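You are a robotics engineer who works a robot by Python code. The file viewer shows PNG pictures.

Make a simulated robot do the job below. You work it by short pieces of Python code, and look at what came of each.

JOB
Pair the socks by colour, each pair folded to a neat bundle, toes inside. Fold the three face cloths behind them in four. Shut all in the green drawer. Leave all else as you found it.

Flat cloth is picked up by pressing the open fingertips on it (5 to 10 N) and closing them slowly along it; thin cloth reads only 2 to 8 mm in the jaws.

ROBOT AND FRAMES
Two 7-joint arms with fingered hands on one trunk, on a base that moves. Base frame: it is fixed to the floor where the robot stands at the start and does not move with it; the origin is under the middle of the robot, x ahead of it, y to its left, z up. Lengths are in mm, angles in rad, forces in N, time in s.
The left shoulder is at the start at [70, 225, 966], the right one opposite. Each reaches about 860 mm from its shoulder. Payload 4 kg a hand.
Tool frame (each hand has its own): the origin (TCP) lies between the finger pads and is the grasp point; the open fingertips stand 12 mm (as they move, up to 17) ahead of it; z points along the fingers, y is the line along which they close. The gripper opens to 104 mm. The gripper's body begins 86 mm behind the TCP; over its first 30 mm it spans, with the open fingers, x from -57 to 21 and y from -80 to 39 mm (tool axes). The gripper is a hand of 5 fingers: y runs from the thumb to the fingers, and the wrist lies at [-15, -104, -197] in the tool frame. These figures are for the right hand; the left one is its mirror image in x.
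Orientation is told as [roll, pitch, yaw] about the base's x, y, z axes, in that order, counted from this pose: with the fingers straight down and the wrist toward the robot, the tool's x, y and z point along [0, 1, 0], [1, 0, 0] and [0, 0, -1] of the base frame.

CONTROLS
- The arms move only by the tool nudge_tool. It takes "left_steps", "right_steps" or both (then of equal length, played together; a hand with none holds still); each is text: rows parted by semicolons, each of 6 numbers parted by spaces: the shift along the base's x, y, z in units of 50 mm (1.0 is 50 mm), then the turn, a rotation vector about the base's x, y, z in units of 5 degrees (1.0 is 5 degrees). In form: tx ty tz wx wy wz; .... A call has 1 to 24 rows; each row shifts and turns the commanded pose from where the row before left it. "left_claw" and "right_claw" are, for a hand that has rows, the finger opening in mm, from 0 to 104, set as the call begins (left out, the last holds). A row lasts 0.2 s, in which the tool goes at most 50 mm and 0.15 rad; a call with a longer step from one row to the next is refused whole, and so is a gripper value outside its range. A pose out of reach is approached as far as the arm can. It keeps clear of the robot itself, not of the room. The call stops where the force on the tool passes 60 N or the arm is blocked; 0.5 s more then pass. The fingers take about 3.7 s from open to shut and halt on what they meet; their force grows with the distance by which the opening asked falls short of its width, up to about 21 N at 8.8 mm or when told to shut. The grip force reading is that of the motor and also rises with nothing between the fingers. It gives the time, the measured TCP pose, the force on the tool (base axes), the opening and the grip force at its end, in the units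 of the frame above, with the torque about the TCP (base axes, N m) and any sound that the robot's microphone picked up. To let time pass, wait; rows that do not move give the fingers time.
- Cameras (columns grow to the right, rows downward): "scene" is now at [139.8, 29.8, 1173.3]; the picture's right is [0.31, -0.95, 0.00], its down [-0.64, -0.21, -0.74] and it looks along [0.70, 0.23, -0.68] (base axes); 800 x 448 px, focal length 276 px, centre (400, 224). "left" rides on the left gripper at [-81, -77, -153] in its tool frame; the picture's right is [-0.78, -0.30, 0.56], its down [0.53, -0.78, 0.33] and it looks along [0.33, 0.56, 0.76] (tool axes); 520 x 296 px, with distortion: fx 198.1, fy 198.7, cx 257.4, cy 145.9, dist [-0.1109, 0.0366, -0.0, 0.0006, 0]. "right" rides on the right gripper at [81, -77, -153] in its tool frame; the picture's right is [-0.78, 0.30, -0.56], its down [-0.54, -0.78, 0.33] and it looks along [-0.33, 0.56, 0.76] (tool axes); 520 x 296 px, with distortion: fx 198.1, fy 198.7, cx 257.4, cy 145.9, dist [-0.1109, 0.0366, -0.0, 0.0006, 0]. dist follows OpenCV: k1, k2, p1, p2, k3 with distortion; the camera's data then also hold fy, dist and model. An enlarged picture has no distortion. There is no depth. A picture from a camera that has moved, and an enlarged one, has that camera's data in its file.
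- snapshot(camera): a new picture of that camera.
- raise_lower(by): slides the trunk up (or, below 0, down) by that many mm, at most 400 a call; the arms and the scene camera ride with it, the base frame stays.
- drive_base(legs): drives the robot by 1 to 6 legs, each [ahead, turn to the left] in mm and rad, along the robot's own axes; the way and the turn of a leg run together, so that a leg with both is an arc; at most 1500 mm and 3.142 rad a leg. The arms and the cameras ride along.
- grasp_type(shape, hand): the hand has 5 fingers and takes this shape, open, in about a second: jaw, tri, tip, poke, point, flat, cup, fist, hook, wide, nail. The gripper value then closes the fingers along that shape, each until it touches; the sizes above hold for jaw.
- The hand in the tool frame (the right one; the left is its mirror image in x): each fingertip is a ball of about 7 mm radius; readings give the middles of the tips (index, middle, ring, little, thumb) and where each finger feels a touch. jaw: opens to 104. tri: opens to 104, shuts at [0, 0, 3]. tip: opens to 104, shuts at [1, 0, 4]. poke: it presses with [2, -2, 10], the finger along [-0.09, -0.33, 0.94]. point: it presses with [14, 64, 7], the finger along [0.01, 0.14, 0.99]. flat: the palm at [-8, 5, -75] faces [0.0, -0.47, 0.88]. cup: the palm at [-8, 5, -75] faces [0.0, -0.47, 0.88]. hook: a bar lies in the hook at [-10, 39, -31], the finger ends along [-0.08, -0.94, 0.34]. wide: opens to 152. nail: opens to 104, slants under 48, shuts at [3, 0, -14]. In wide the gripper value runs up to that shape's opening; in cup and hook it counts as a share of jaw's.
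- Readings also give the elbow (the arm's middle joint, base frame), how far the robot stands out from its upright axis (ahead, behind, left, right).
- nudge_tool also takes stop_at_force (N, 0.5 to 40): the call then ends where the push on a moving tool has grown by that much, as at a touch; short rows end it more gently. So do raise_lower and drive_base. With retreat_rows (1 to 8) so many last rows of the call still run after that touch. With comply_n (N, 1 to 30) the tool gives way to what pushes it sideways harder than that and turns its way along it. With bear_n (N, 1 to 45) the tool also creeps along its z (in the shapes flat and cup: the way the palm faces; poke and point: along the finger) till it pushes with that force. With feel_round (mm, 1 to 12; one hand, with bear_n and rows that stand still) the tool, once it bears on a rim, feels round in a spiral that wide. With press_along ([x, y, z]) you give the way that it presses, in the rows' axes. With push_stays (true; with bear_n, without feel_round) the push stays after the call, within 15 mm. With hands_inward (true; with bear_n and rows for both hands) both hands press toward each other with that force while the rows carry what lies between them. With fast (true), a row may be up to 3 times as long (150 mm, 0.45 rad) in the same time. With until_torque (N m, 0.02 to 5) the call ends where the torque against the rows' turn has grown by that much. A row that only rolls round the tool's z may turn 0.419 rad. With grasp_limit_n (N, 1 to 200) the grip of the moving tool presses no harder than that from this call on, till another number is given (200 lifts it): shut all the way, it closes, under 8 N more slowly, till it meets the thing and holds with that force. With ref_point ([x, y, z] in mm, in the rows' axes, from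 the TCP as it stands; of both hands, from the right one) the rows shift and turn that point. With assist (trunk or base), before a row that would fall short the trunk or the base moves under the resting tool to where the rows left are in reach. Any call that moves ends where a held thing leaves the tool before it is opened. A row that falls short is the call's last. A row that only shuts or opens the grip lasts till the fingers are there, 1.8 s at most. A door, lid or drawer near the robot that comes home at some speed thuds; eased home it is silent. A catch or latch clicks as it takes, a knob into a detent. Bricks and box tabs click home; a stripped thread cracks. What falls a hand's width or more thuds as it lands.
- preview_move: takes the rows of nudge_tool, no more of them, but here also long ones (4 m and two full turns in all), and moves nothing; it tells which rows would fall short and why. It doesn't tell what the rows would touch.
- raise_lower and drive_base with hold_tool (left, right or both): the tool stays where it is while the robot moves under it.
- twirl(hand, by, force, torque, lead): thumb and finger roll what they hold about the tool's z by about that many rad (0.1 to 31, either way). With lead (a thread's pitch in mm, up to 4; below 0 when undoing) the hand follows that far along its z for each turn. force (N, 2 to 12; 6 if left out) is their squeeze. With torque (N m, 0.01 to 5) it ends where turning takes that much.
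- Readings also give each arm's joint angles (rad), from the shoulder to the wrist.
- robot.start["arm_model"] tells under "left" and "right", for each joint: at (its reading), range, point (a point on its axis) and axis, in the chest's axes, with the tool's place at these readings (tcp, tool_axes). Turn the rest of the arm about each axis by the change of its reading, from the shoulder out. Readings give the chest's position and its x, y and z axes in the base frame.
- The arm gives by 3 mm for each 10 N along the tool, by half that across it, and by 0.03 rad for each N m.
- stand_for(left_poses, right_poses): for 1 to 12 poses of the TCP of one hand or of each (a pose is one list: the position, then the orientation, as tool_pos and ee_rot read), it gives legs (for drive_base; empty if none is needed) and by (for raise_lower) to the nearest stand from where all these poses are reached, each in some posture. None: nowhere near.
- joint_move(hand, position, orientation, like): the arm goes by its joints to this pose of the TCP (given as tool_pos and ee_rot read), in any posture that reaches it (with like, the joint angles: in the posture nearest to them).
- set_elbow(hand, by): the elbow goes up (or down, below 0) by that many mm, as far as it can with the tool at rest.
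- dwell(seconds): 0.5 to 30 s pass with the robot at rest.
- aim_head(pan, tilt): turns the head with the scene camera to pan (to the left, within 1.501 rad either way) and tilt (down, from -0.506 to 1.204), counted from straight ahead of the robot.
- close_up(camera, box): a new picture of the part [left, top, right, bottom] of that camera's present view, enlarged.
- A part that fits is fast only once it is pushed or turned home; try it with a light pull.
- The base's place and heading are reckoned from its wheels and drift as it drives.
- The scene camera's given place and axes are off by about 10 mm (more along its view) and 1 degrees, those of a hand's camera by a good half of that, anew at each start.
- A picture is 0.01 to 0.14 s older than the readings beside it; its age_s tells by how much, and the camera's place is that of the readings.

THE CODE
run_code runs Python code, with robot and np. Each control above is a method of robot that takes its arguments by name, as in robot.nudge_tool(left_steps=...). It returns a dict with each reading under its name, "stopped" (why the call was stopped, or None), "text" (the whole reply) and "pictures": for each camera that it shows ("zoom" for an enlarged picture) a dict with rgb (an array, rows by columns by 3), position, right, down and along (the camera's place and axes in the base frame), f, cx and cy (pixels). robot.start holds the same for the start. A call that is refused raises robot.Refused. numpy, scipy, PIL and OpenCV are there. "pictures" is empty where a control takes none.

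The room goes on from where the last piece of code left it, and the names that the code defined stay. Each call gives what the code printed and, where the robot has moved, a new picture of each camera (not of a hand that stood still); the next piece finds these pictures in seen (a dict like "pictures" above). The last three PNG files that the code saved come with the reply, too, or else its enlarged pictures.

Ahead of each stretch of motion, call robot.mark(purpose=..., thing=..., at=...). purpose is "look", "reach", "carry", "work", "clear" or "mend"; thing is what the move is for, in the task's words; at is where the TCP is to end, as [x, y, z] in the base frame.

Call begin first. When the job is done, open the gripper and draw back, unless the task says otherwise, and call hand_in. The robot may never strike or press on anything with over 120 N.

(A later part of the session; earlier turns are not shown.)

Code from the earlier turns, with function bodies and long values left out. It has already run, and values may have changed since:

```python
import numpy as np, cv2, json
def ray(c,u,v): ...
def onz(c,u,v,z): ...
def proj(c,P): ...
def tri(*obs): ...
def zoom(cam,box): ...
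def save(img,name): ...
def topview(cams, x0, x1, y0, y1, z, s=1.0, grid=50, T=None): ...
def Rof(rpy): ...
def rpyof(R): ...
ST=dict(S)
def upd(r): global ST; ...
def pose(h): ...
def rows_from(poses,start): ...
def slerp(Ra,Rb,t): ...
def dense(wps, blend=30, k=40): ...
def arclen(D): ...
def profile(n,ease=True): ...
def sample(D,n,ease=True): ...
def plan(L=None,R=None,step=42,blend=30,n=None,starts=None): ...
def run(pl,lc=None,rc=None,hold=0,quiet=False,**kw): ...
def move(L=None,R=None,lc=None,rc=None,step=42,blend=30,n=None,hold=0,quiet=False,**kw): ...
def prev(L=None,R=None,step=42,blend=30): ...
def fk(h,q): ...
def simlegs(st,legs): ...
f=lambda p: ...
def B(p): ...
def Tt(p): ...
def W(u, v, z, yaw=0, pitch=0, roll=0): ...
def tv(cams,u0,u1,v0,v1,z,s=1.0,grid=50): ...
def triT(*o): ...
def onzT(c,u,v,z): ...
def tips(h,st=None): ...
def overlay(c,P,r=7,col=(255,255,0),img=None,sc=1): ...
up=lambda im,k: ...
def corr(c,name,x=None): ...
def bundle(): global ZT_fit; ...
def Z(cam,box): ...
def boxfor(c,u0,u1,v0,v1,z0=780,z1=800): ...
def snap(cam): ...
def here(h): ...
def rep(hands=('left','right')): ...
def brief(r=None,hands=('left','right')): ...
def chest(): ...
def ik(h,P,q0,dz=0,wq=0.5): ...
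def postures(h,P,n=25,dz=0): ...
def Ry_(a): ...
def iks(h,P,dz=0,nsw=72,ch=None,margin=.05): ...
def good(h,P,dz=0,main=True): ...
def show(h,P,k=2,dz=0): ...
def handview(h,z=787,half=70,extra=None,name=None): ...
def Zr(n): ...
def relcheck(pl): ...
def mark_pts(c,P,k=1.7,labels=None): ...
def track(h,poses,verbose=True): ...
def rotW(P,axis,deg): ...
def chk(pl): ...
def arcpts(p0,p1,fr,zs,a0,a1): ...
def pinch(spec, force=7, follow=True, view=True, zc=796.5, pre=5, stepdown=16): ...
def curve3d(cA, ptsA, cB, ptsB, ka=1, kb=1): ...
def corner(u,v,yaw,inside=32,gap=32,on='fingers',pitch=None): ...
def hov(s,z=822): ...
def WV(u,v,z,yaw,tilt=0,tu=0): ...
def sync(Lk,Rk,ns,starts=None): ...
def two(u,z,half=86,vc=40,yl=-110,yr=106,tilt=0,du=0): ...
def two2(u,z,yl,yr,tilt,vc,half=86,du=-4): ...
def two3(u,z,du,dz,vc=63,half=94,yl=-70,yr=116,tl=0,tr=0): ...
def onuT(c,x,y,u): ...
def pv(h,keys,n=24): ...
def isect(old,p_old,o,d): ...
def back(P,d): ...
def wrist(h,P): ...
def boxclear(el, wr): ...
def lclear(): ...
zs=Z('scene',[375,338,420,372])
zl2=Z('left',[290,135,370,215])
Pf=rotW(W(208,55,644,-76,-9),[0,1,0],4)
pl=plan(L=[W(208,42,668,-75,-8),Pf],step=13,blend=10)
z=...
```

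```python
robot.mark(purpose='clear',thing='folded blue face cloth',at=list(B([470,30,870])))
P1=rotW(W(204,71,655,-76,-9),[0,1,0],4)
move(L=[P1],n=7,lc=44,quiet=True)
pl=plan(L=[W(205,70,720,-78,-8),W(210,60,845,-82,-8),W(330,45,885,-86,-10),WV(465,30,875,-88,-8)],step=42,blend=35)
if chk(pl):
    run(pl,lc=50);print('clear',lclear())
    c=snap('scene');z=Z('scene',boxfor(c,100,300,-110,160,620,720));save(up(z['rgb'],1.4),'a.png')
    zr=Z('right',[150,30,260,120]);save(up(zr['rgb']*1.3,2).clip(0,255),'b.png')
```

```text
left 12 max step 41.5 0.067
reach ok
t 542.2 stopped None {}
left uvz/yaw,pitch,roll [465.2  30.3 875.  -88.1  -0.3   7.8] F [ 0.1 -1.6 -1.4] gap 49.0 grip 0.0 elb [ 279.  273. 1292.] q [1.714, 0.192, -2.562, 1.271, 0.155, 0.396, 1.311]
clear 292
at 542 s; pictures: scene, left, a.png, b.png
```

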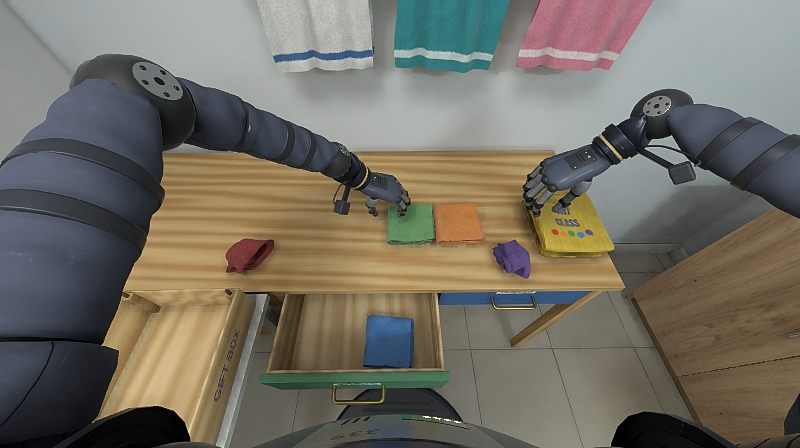

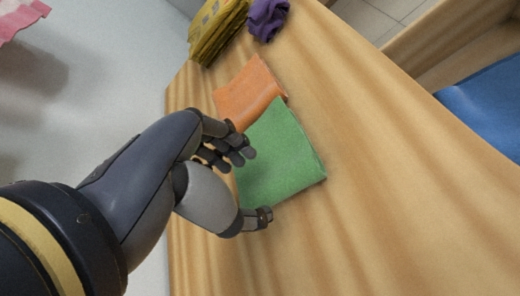

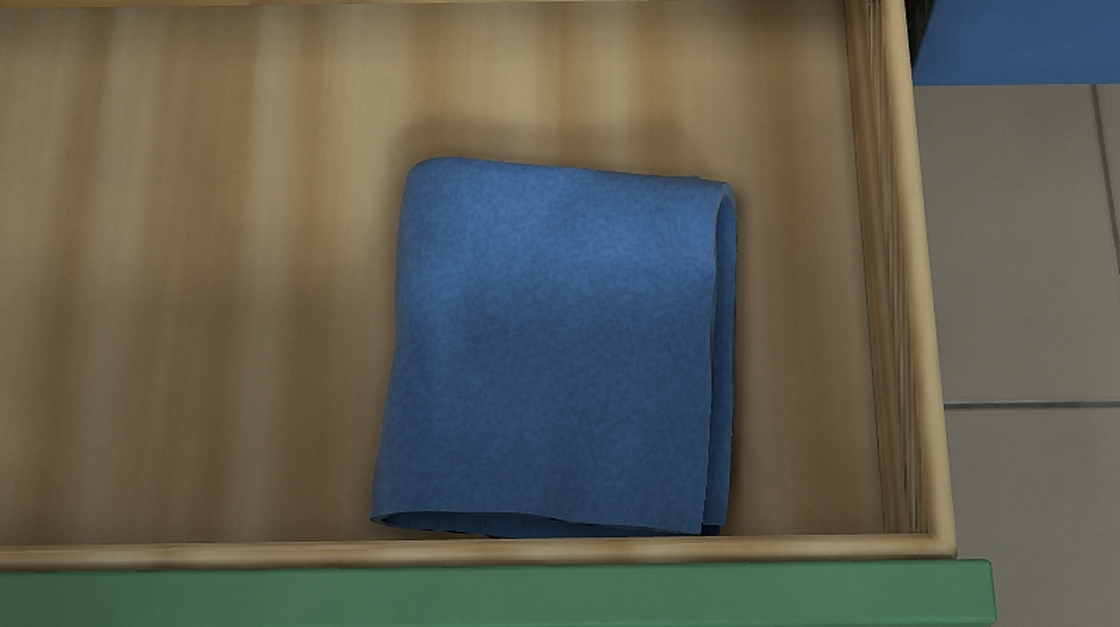

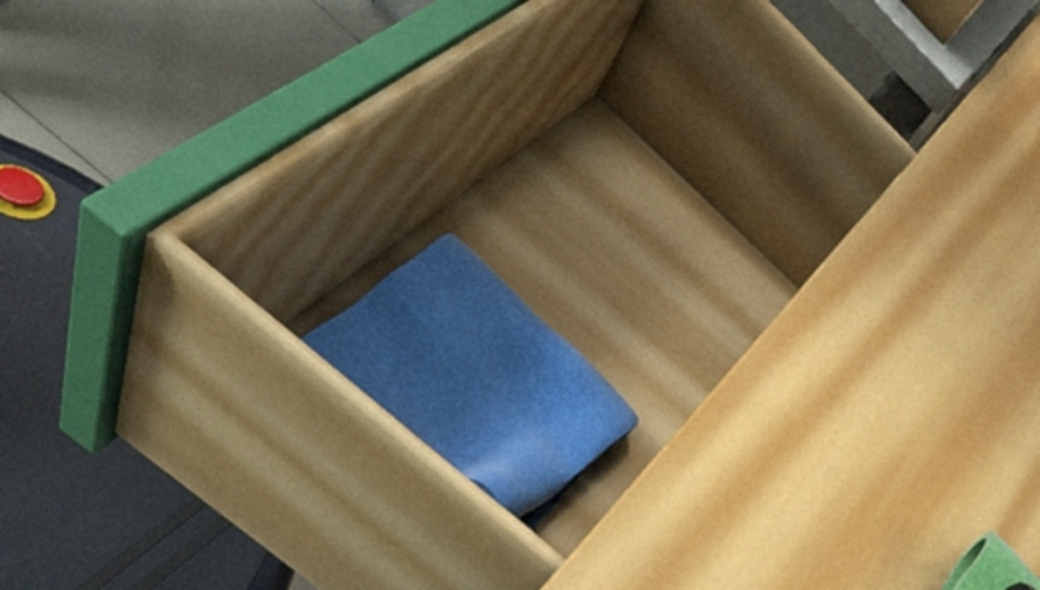

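```python
for p in [(410,170),(372,517),(735,195),(726,523)]: print(onzT(z,p[0]/1.4,p[1]/1.4,638))
c=snap('scene');zg=Z('scene',boxfor(c,400,580,-260,70,780,815));save(tv([zg],400,580,-260,80,793,s=3,grid=20),'a.png')
zl=Z('left',[420,40,520,180]);save(up(zl['rgb']*1.3,2).clip(0,255),'b.png')
for v,yaw,tl in [(44,-88,0),(44,-80,0),(-106,-75,0),(-106,-75,-8),(-106,-68,0),(-106,-80,-12)]:
    s=corner(484,v,yaw,52,48,'fingers',-11);P=rotW(hov(s,796),[0,1,0],tl);print(v,yaw,tl,pv('left',[P],n=12))
```

```text
[262.6  92.6 638. ]
[133.6  99.  638. ]
[251.6 -41.4 638. ]
[130.7 -33.7 638. ]
44 -88 0 ok
44 -80 0 ok
-106 -75 0 ok
-106 -75 -8 ok
-106 -68 0 ok
-106 -80 -12 ok
at 542 s; pictures: scene, a.png, b.png
```

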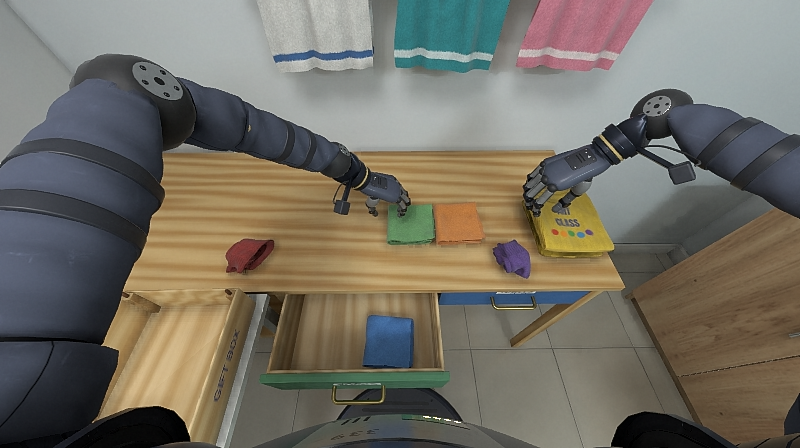

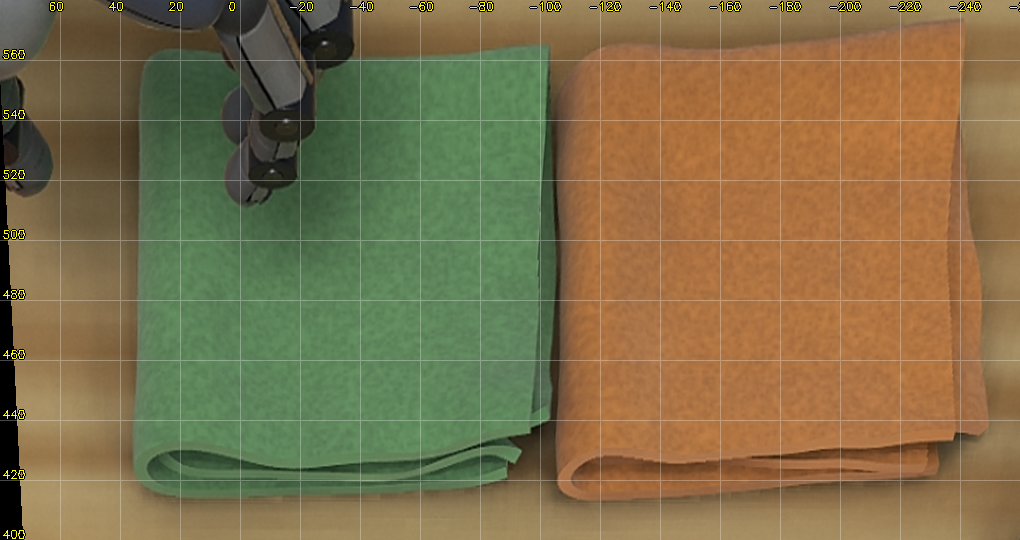

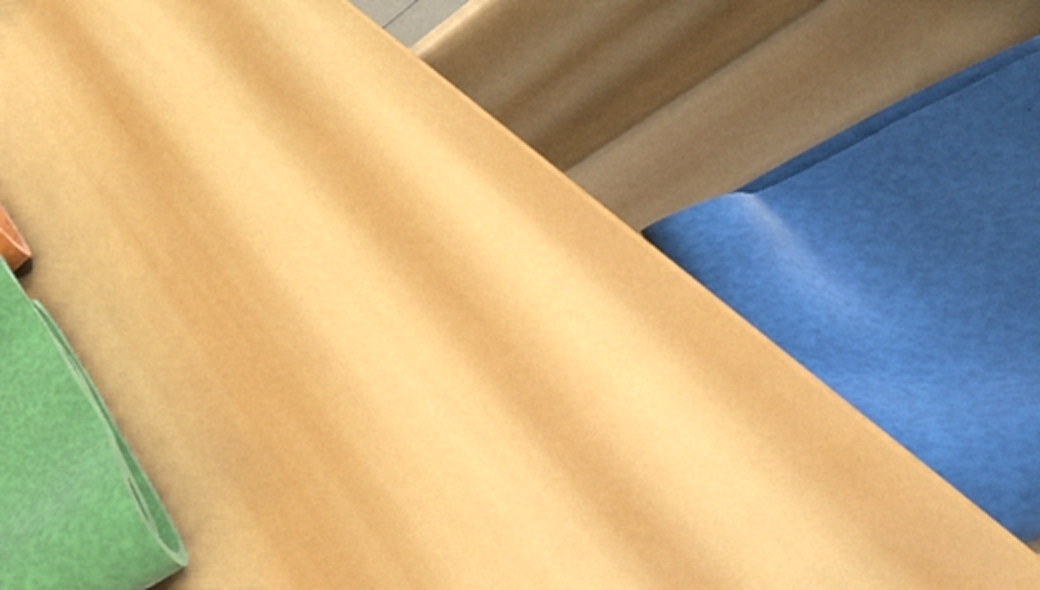

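```python
sL=corner(483,35,-83,53,49,'fingers',-11.5);print(sL)
robot.mark(purpose='reach',thing='folded green face cloth',at=list(B([sL['u'],sL['v'],800])))
pl=plan(L=[hov(sL,830),hov(sL,803)],step=24,blend=15)
if chk(pl):
    run(pl,lc=49,quiet=True)
    pinch({'left':sL},force=7,zc=801,pre=4)
```

```text
{'u': 485.5592562115081, 'v': 14.15653081553224, 'yaw': -83, 'pitch': -11.5, 'gap': 49, 'on': 'fingers'}
left 6 max step 17.6 0.067
reach ok
t 545.6 stopped None {'left_touch': [None, None, None, None, [-3.9, -37.1, 11.0]]}
left uvz/yaw,pitch,roll [486.   13.  798.3 -82.7 -11.2   0.3] F [0.1 0.8 8.2] gap 48.6 grip 0.1 elb [ 263.  270. 1157.] q [1.278, 0.199, -2.182, 0.763, -0.079, 0.665, 1.365]
t 548.1 stopped None {}
left uvz/yaw,pitch,roll [489.3 -10.2 800.9 -82.8 -11.7   0.5] F [ 1.6 -1.2  8.7] gap 4.8 grip 21.0 elb [ 265.  254. 1155.] q [1.271, 0.148, -2.176, 0.723, -0.079, 0.663, 1.384]
left [[-7.9, 6.3, 4.1], [10.3, 5.9, 3.7], [27.6, 2.3, 1.2], [42.5, 1.9, -11.7], [1.0, -18.4, 2.3]] idx-thumb 26.3 mid-thumb 26.1
at 549 s; pictures: scene, left, a.png
```

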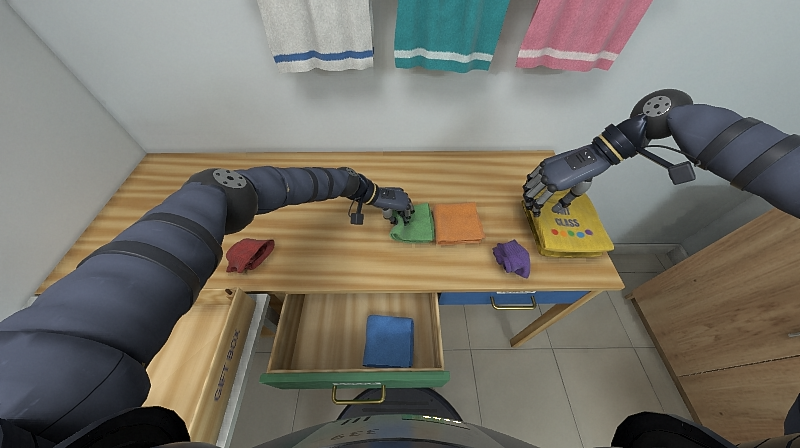

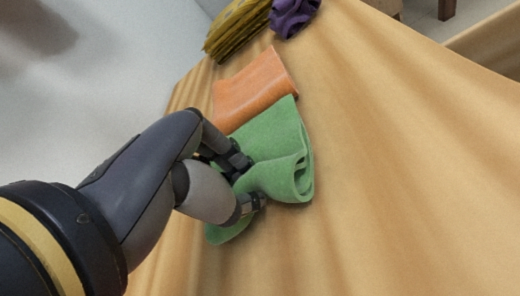

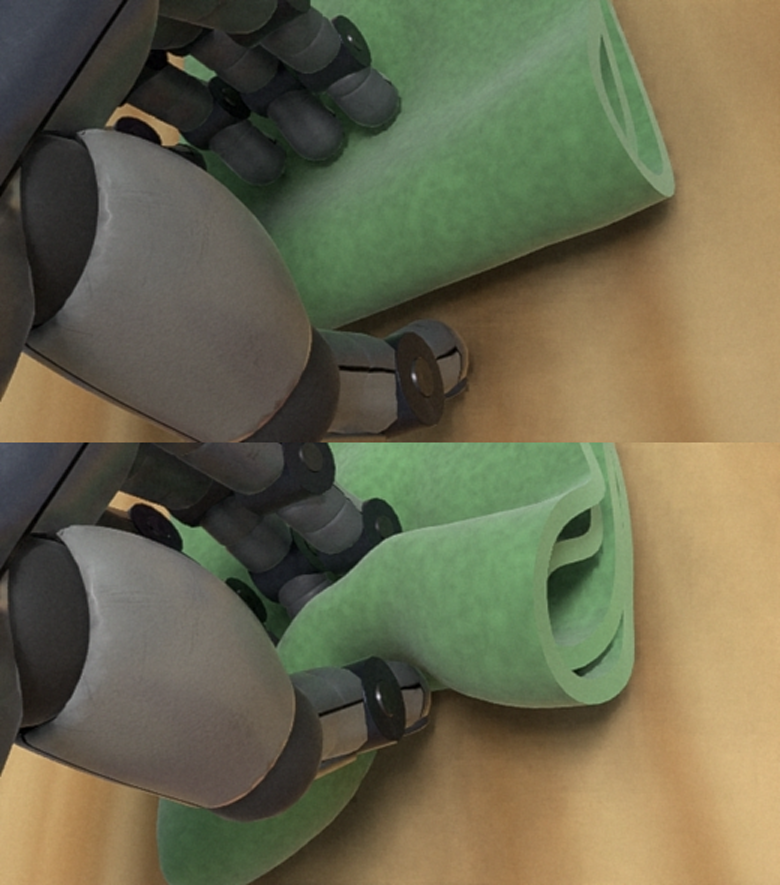

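```python
robot.mark(purpose='carry',thing='folded green face cloth',at=list(B([208,80,672])))
pl=plan(L=[W(488,-8,860,-83,-11),W(470,5,945,-83,-10),W(290,0,950,-82,-9),W(205,-15,935,-82,-8),W(207,-20,812,-82,-8)],step=36,blend=40)
if chk(pl):
    run(pl,hold=2);print('clear',lclear(),Tt(np.array(ST['left_elbow'],float)).round())
    t=np.array(ST['left_fingertips']);print(np.linalg.norm(t[0]-t[4]).round(1),np.linalg.norm(t[1]-t[4]).round(1))
    c=snap('scene');z=Z('scene',boxfor(c,100,300,-110,140,620,790));save(up(z['rgb'],1.4),'a.png')
    zl=Z('left',[190,90,420,280]);save(up(zl['rgb']*1.2,2).clip(0,255),'b.png');zr=Z('right',[150,20,270,120]);save(up(zr['rgb']*1.2,2).clip(0,255),'c.png')
```

```text
left 16 max step 34.8 0.009
reach ok
t 552.5 stopped None {}
left uvz/yaw,pitch,roll [205.5 -19.5 807.2 -81.9  -8.   -0.7] F [ 0.6 -1.4  0.4] gap 0.0 grip 20.7 elb [ 264.  325. 1207.] q [1.449, 0.358, -2.443, 1.972, -0.328, -0.346, 1.653]
clear 195 [ 264.  325. 1207.]
23.9 23.9
at 553 s; pictures: scene, left, a.png, b.png, c.png
```

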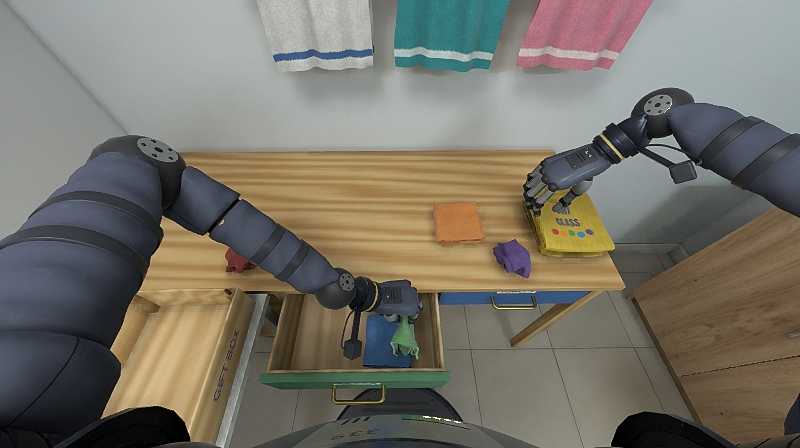

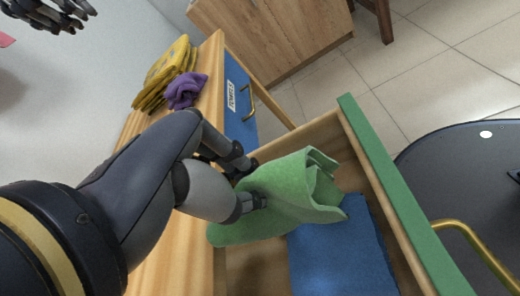

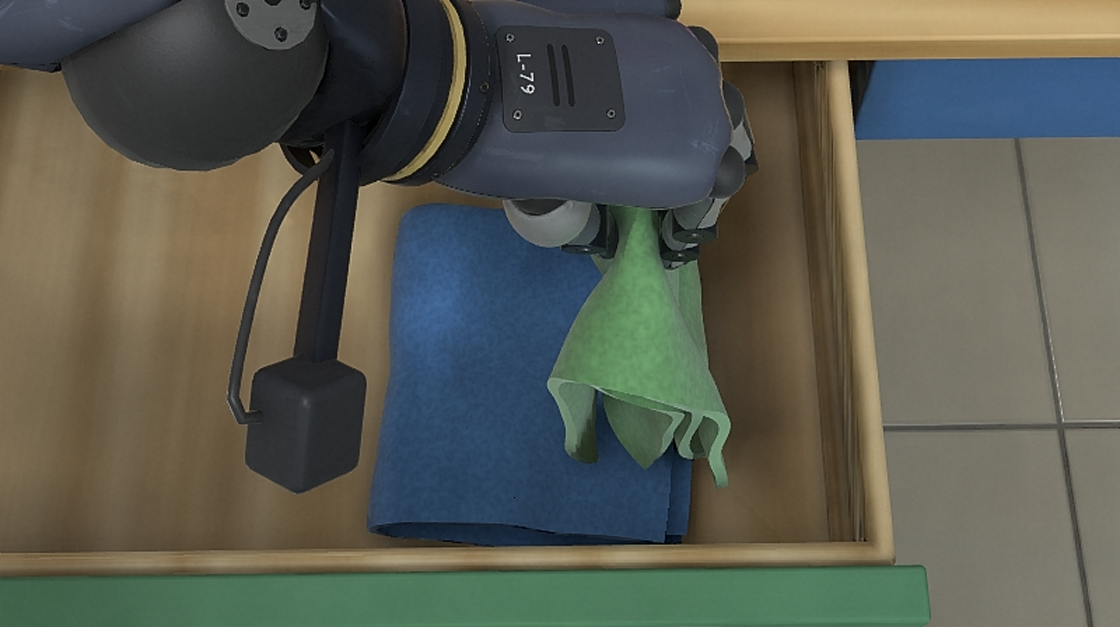

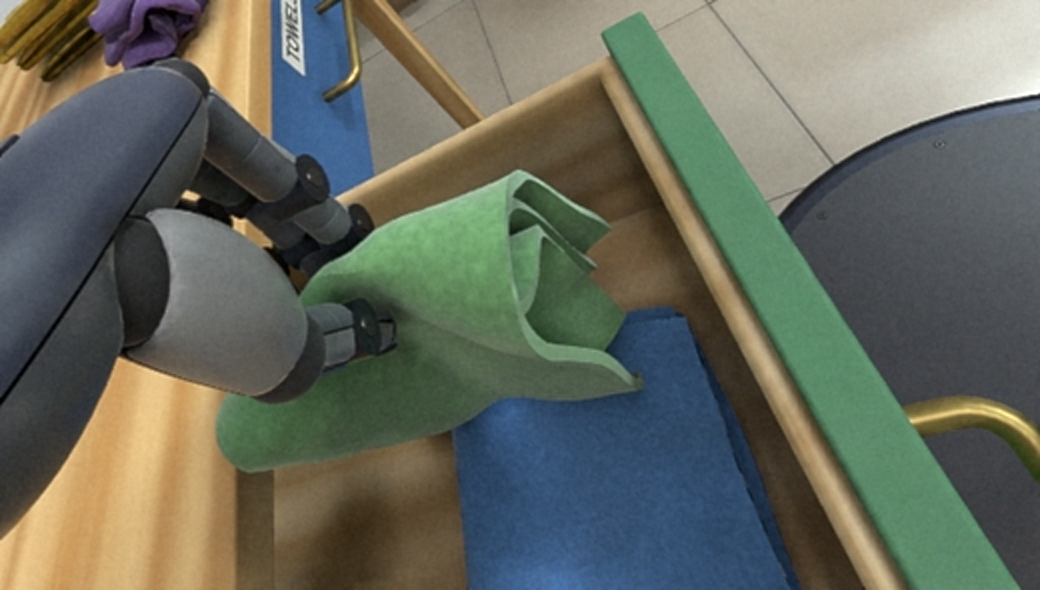

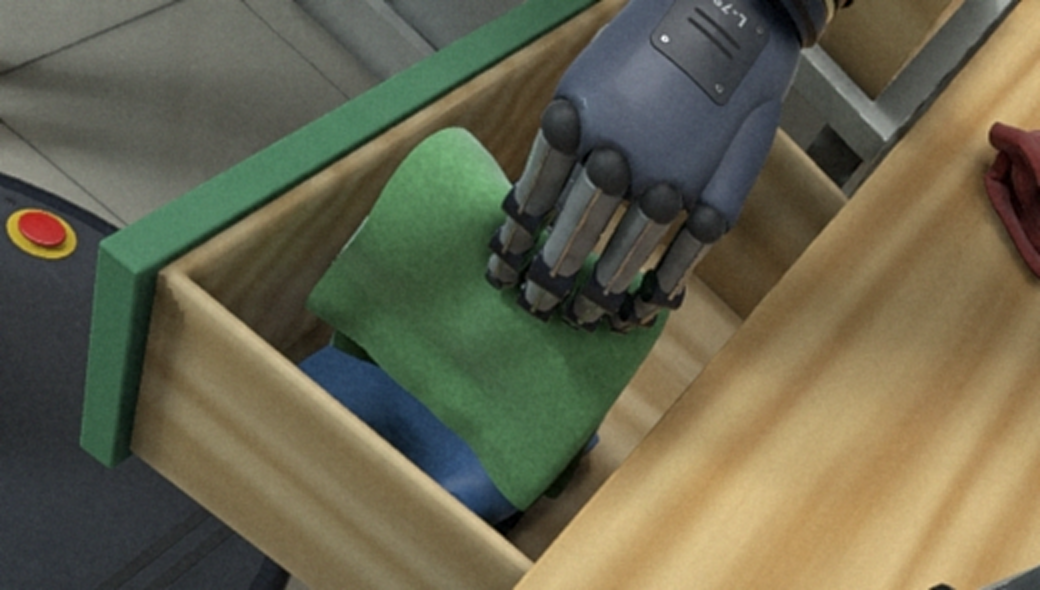

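```python
tcp=here('left')[:3]
for n,a,b in [('bottom',(592,461),(640,386)),('third',(647,467),(627,314)),('second',(686,460),(597,267)),('top',(722,486),(610,228))]:
    p,e=triT((z,a[0]/1.4,a[1]/1.4),(zl,b[0]/2,b[1]/2));print(n,(p-tcp).round(),e)
print('blue corner',triT((z,667/1.4,541/1.4),(zl,684/2,317/2)))
o,d=ray(zr,522/2,510/2);print('far top',[(Tt(o+d*t)-tcp).round().tolist() for t in (520,560,600)])
o,d=ray(zr,553/2,497/2);print('far bottom',[(Tt(o+d*t)-tcp).round().tolist() for t in (560,600,620)])
```

```text
bottom [ -52.   25. -132.] [2.3, 2.3]
third [ -60.    3. -104.] [1.0, 1.0]
second [-60. -11. -83.] [2.2, 2.2]
top [-70. -24. -82.] [1.5, 1.5]
blue corner (array([128.6, -25.7, 645.3]), [1.9, 1.9])
far top [[63.0, -56.0, -61.0], [61.0, -31.0, -93.0], [58.0, -7.0, -125.0]]
far bottom [[68.0, -19.0, -84.0], [66.0, 6.0, -115.0], [65.0, 18.0, -131.0]]
at 553 s; pictures: none, as the robot has not moved
```

```python
pl=plan(L=[W(204,-40,792,-82,-8),W(204,-36,773,-82,-8),W(204,-12,762,-82,-8),W(204,22,730,-82,-8)],step=14,blend=10)
if chk(pl):
    run(pl);print('clear',lclear(),Tt(np.array(ST['left_elbow'],float)).round())
    c=snap('scene');z=Z('scene',boxfor(c,110,280,-90,120,630,720));save(up(z['rgb']*1.2,1.4).clip(0,255),'a.png')
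    zl=Z('left',[230,110,400,260]);save(up(zl['rgb']*1.3,2).clip(0,255),'b.png')
```

```text
left 10 max step 13.1 0.006
reach ok
t 555.6 stopped None {}
left uvz/yaw,pitch,roll [204.3  22.2 730.8 -82.1  -7.7   0.3] F [-0.6 -0.   1.3] gap 0.0 grip 20.7 elb [ 227.  364. 1139.] q [1.192, 0.489, -2.363, 1.78, -0.55, -0.241, 1.611]
clear 117 [ 227.  364. 1139.]
at 556 s; pictures: scene, left, a.png, b.png
```

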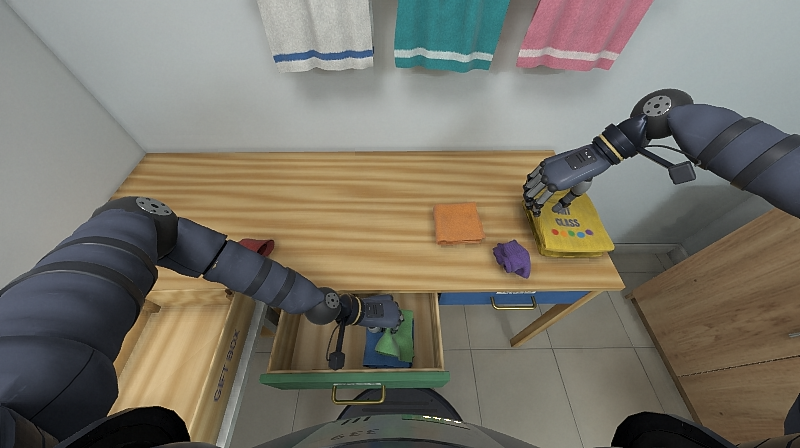

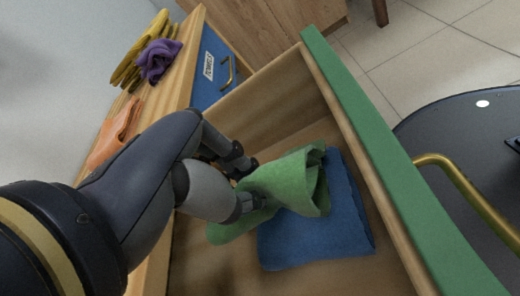

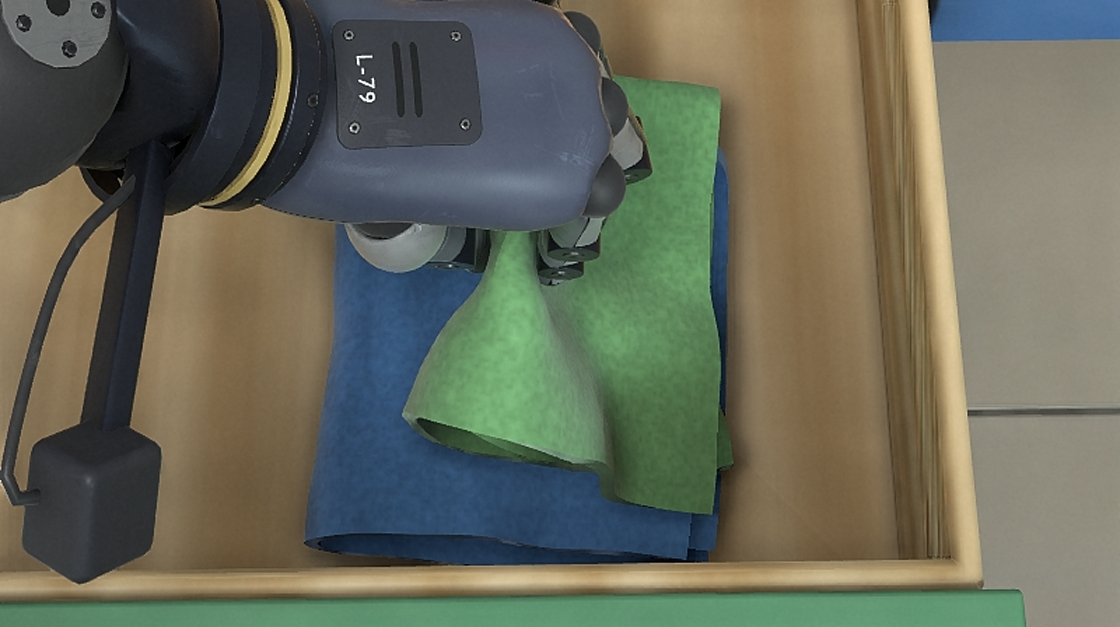

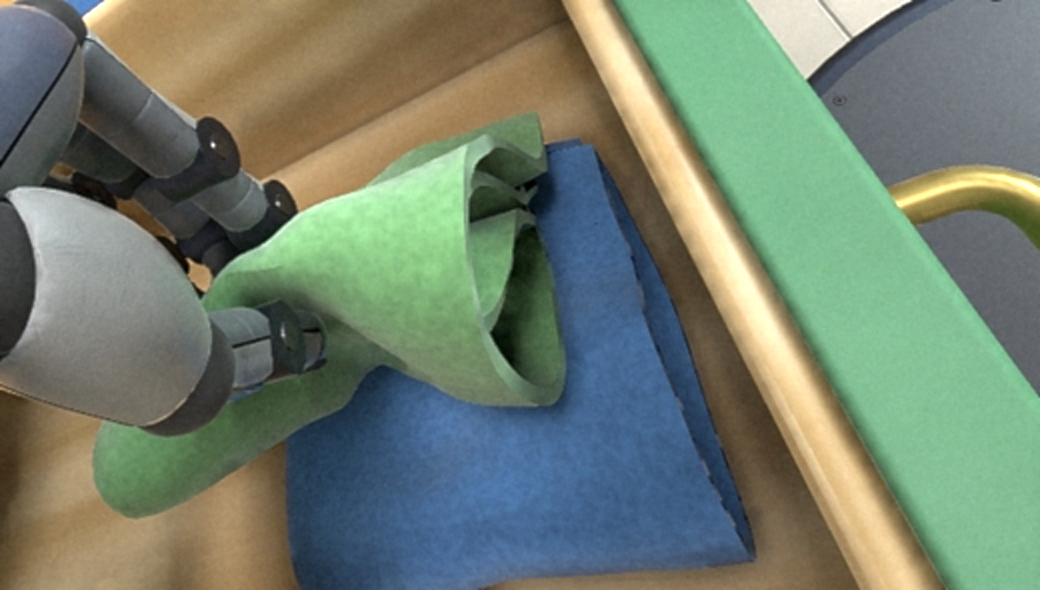

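```python
zl2=Z('left',[300,135,350,185]);a=up(zl2['rgb']*1.8,2).clip(0,255)
for p in [(720,95),(712,513),(733,465)]: print(onzT(z,p[0]/1.4,p[1]/1.4,660))
save(a,'a.png')
```

```text
[270.1 -39.3 660. ]
[137.2 -32.2 660. ]
[151.1 -39.4 660. ]
at 556 s; pictures: a.png
```

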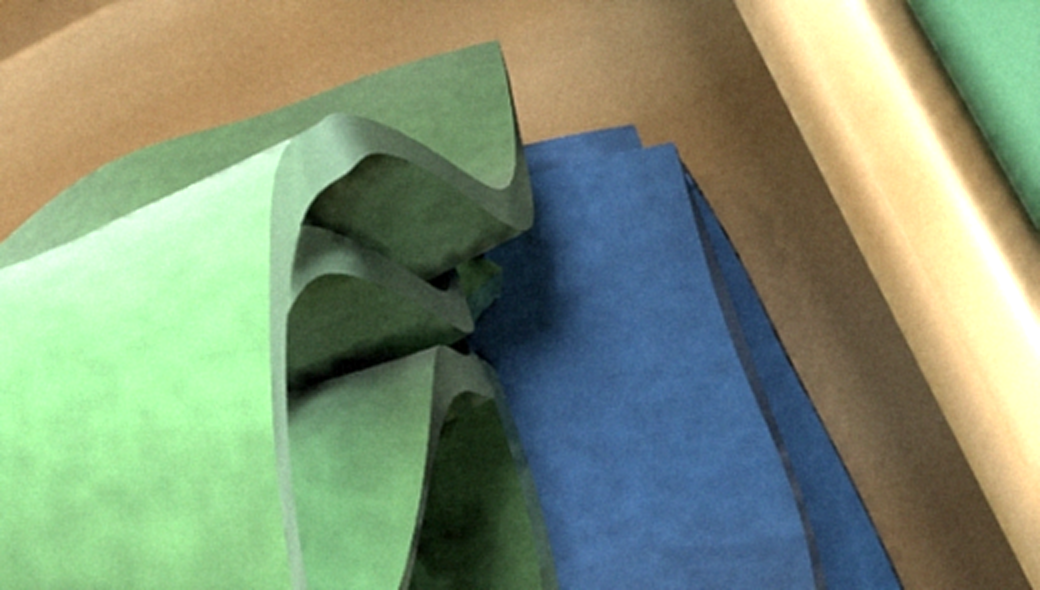

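```python
pl=plan(L=[W(204,48,722,-82,-8),W(204,60,702,-82,-8)],step=12,blend=8)
if chk(pl):
    run(pl);print('clear',lclear(),Tt(np.array(ST['left_elbow'],float)).round())
    c=snap('scene');z=Z('scene',boxfor(c,110,280,-70,130,630,720));save(up(z['rgb']*1.2,1.4).clip(0,255),'a.png')
    zl=Z('left',[265,115,375,235]);save(up(zl['rgb']*1.6,2).clip(0,255),'b.png')
```

```text
left 6 max step 10.5 0.003
reach ok
t 557.3 stopped None {}
left uvz/yaw,pitch,roll [203.9  60.6 701.  -82.1  -8.1  -0.1] F [-1.3 -2.5  0.1] gap 0.0 grip 21.0 elb [ 186.  404. 1110.] q [1.03, 0.628, -2.215, 1.689, -0.684, -0.093, 1.567]
clear 72 [ 186.  404. 1110.]
at 557 s; pictures: scene, left, a.png, b.png
```

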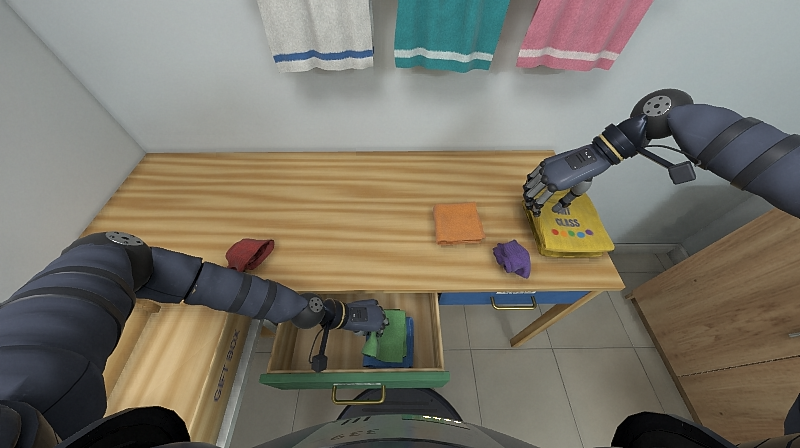

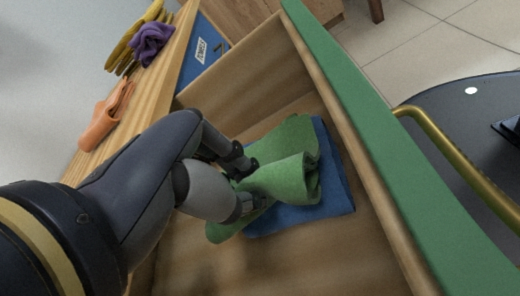

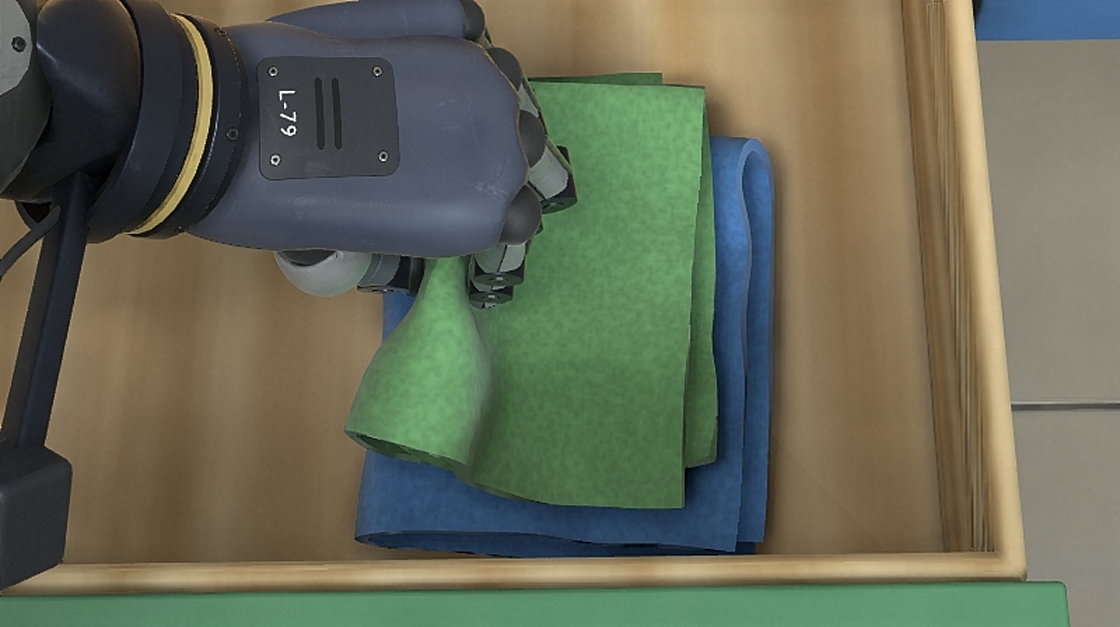

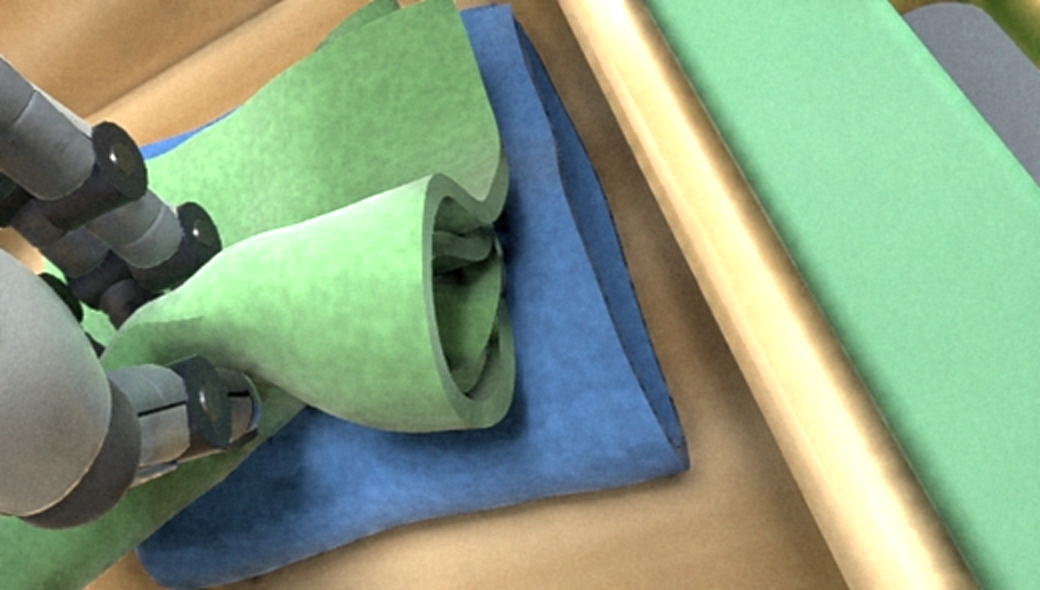

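```python
r=move(L=[W(203,66,676,-82,-9)],n=4,stop_at_force=6);print('clear',lclear())
h=here('left')
robot.mark(purpose='clear',thing='folded green face cloth',at=list(B([470,-115,860])))
move(L=[W(h[0]-2,h[1]+18,h[2]+6,-82,-9)],n=7,lc=44,quiet=True);print('clear',lclear())
pl=plan(L=[W(202,80,740,-82,-8),W(210,55,850,-82,-8),W(330,-30,890,-80,-10),WV(465,-110,870,-78,-8)],step=42,blend=35)
if chk(pl):
    run(pl,lc=49);print('clear',lclear())
    c=snap('scene');z=Z('scene',boxfor(c,100,300,-110,160,620,720));save(up(z['rgb'],1.4),'a.png')
    zr=Z('right',[150,30,260,120]);save(up(zr['rgb']*1.3,2).clip(0,255),'b.png')
```

```text
t 558.9 stopped None {}
left uvz/yaw,pitch,roll [203.4  66.1 676.6 -81.9  -9.2   0.1] F [-0.8 -0.7 -0.4] gap 0.0 grip 20.8 elb [ 157.  411. 1080.] q [0.869, 0.661, -2.049, 1.593, -0.757, -0.009, 1.518]
clear 55
clear 51
left 13 max step 40.2 0.052
reach ok
t 563.8 stopped None {}
left uvz/yaw,pitch,roll [ 465.3 -109.3  870.   -77.9   -1.5    7.9] F [-0.3 -0.2  0.8] gap 48.3 grip 0.0 elb [ 281.  182. 1263.] q [1.616, -0.079, -2.443, 1.107, -0.344, 0.218, 2.079]
clear 346
at 564 s; pictures: scene, left, a.png, b.png
```

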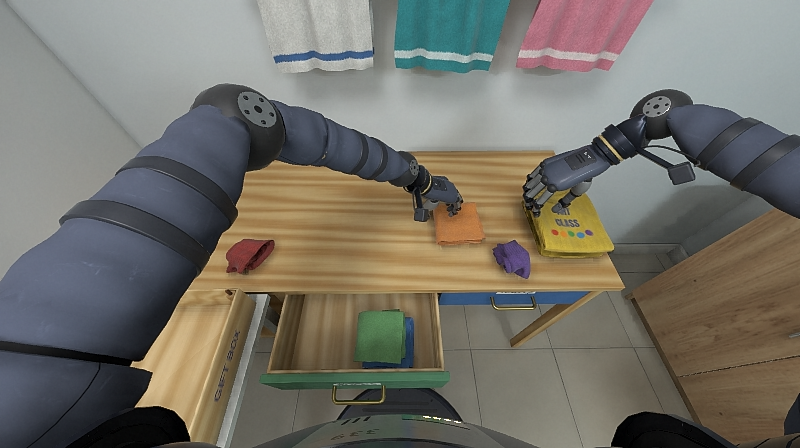

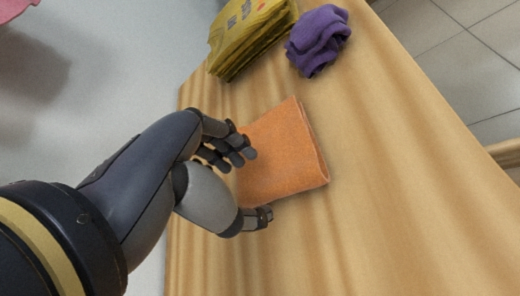

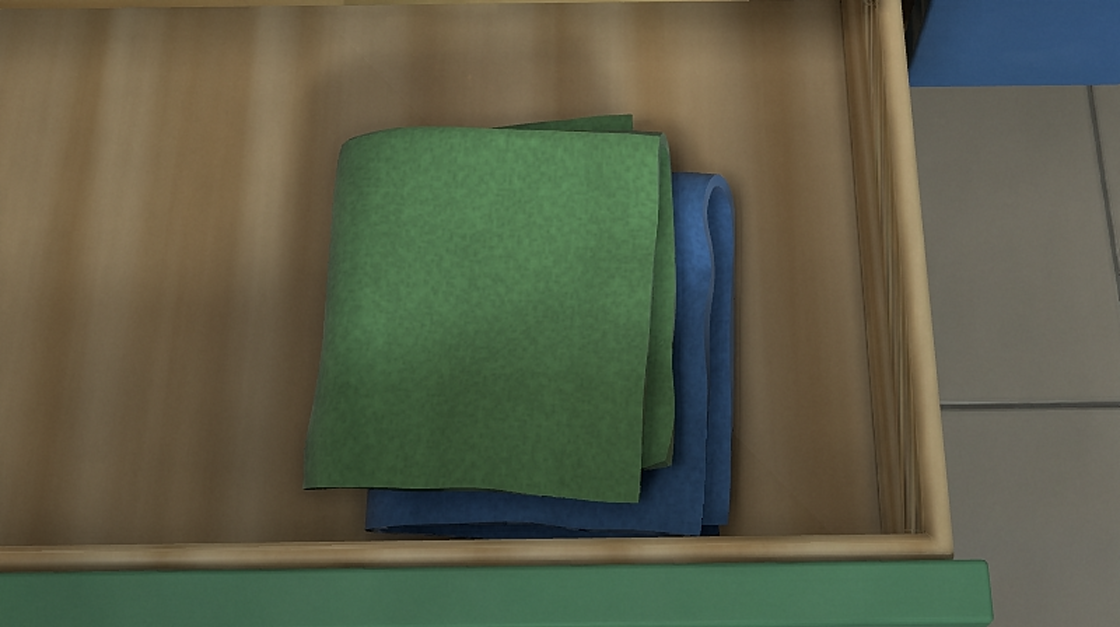

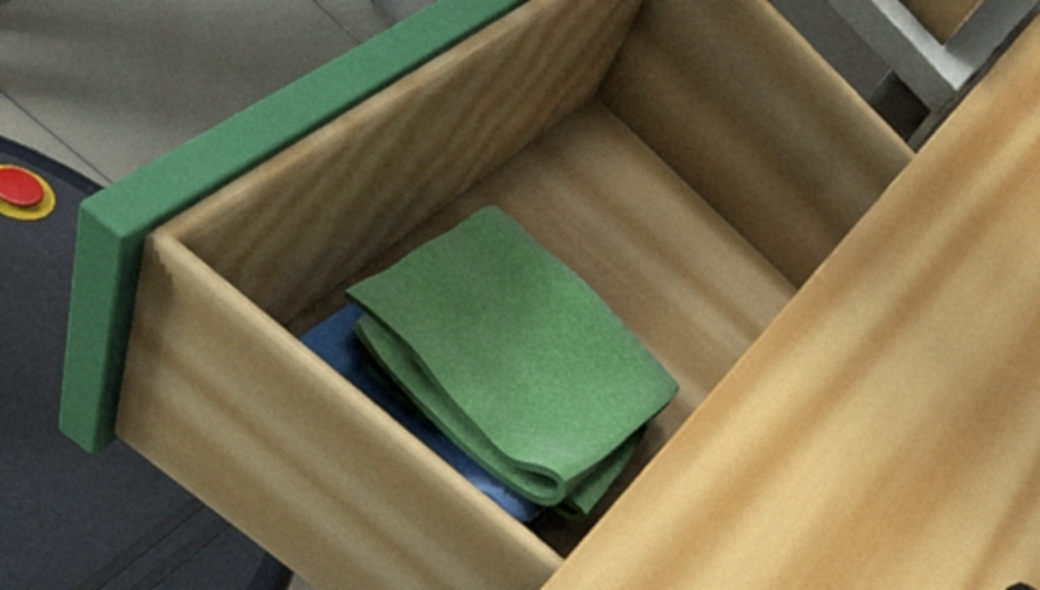

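```python
for n,a,b in [('near right',(638,501),(347,291)),('near left',(305,488),(497,206)),('far left',(350,140),(678,388)),('far right',(661,137),(562,478))]:
    print(n,triT((z,a[0]/1.4,a[1]/1.4),(zr,b[0]/2,b[1]/2)))
sL=corner(484,-106,-77,53,49,'fingers',-11.5);print(sL)
robot.mark(purpose='reach',thing='folded orange face cloth',at=list(B([sL['u'],sL['v'],800])))
pl=plan(L=[hov(sL,830),hov(sL,803)],step=24,blend=15)
e=dict(sL);e['v']-=24;e['u']+=5
if chk(plan(L=[hov(sL,830),hov(sL,798),hov(e,800)],step=16,blend=5)):
    run(pl,lc=49,quiet=True)
    pinch({'left':sL},force=7,zc=801,pre=4);print(Tt(chest()[0]))
```

```text
near right (array([133. ,  -2.2, 670.1]), [0.3, 0.3])
near left (array([139.4, 120.3, 656.8]), [1.4, 1.4])
far left (array([269.9, 114.6, 653.3]), [0.6, 0.6])
far right (array([260.6, -12.5, 682.9]), [0.7, 0.7])
{'u': 488.72397214122117, 'v': -126.46177136048993, 'yaw': -77, 'pitch': -11.5, 'gap': 49, 'on': 'fingers'}
left 10 max step 14.4 0.044
reach ok
t 567.4 stopped None {'left_touch': [None, None, None, None, [-3.9, -37.2, 11.1]]}
left uvz/yaw,pitch,roll [ 490.  -128.4  798.3  -76.9  -11.5   -0.1] F [-0.8  1.3 10.2] gap 49.2 grip 0.0 elb [ 243.  158. 1118.] q [1.127, -0.136, -1.888, 0.424, -0.529, 0.616, 1.717]
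t 569.4 stopped None {}
left uvz/yaw,pitch,roll [ 493.8 -146.4  799.6  -76.9  -12.     0.1] F [ 0.4 -0.8  7. ] gap 14.4 grip 18.9 elb [ 224.  108. 1112.] q [1.08, -0.291, -1.843, 0.131, -0.504, 0.733, 1.623]
left [[-6.9, 13.2, 3.2], [10.3, 10.0, 3.8], [27.3, 7.4, 1.7], [42.8, 7.6, -11.8], [0.7, -22.9, 2.8]] idx-thumb 36.9 mid-thumb 34.3
[-120.48998635    0.98142258 1263.        ]
at 570 s; pictures: scene, left, a.png
```

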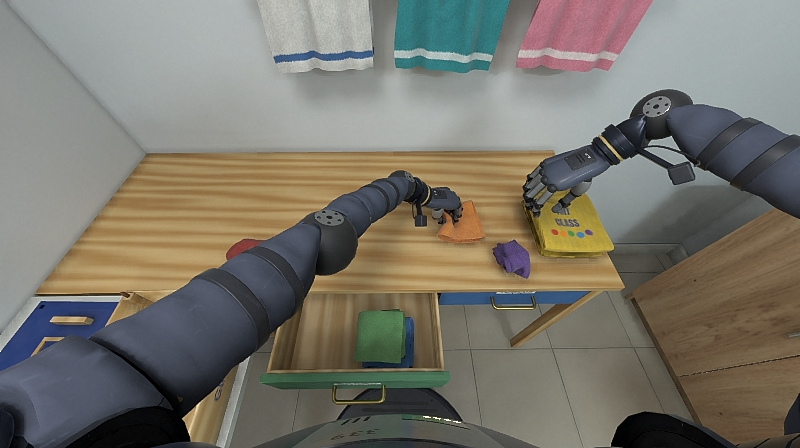

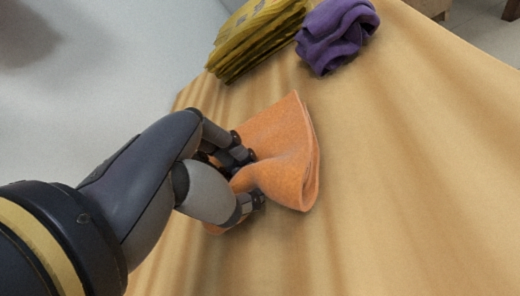

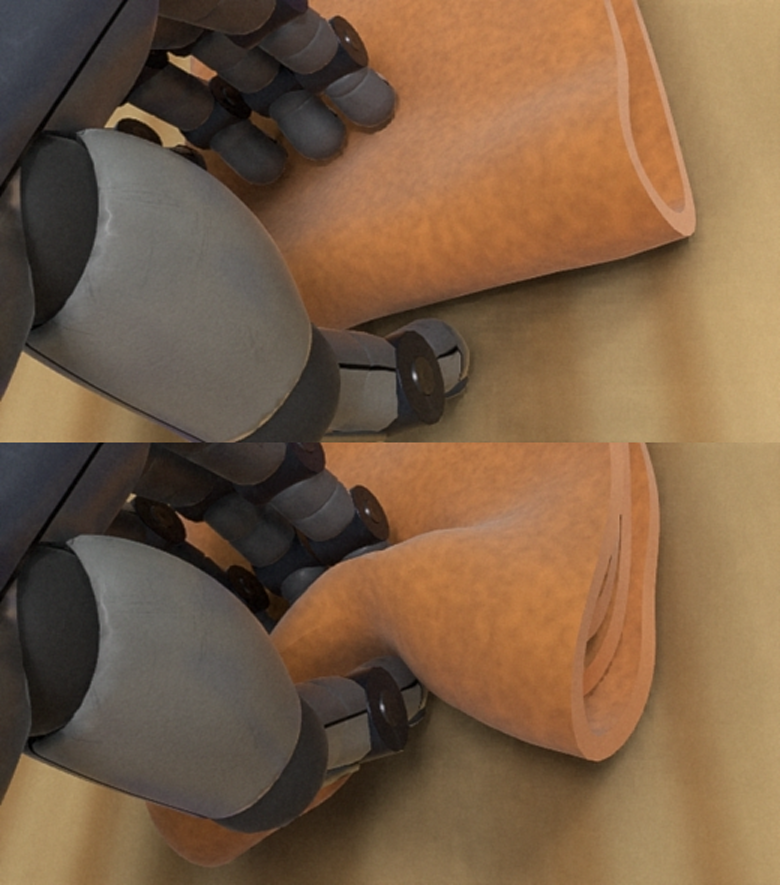

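```python
robot.mark(purpose='carry',thing='folded orange face cloth',at=list(B([206,70,700])))
r=upd(robot.nudge_tool(left_steps=Zr(2),left_claw=0));brief(r,['left'])
pl=plan(L=[W(490,-138,860,-77,-11),W(465,-115,945,-77,-10),W(290,-45,955,-77,-9),W(205,-28,940,-77,-8),W(205,-28,835,-77,-8)],step=36,blend=40)
if chk(pl):
    run(pl,hold=2,lc=0);print('clear',lclear(),Tt(np.array(ST['left_elbow'],float)).round())
    t=np.array(ST['left_fingertips']);print(np.linalg.norm(t[0]-t[4]).round(1),np.linalg.norm(t[1]-t[4]).round(1))
    c=snap('scene');z=Z('scene',boxfor(c,100,300,-110,140,620,790));save(up(z['rgb'],1.4),'a.png')
    zl=Z('left',[190,90,420,280]);save(up(zl['rgb']*1.2,2).clip(0,255),'b.png');zr=Z('right',[150,20,270,120]);save(up(zr['rgb']*1.2,2).clip(0,255),'c.png')
```

```text
t 570.7 stopped None {}
left uvz/yaw,pitch,roll [ 492.7 -147.6  799.8  -77.   -12.1    0. ] F [-0.4 -1.8  7.8] gap 7.2 grip 21.1 elb [ 223.  107. 1112.] q [1.08, -0.293, -1.843, 0.133, -0.503, 0.735, 1.623]
left 16 max step 34.7 0.01
reach ok
t 574.6 stopped None {}
left uvz/yaw,pitch,roll [206.1 -26.1 830.  -76.7  -7.7  -0.2] F [ 0.6 -1.1 -0.5] gap 0.0 grip 20.8 elb [ 267.  319. 1222.] q [1.485, 0.344, -2.431, 2.049, -0.209, -0.473, 1.632]
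clear 215 [ 267.  319. 1222.]
22.9 24.4
at 577 s; pictures: scene, left, a.png, b.png, c.png
```

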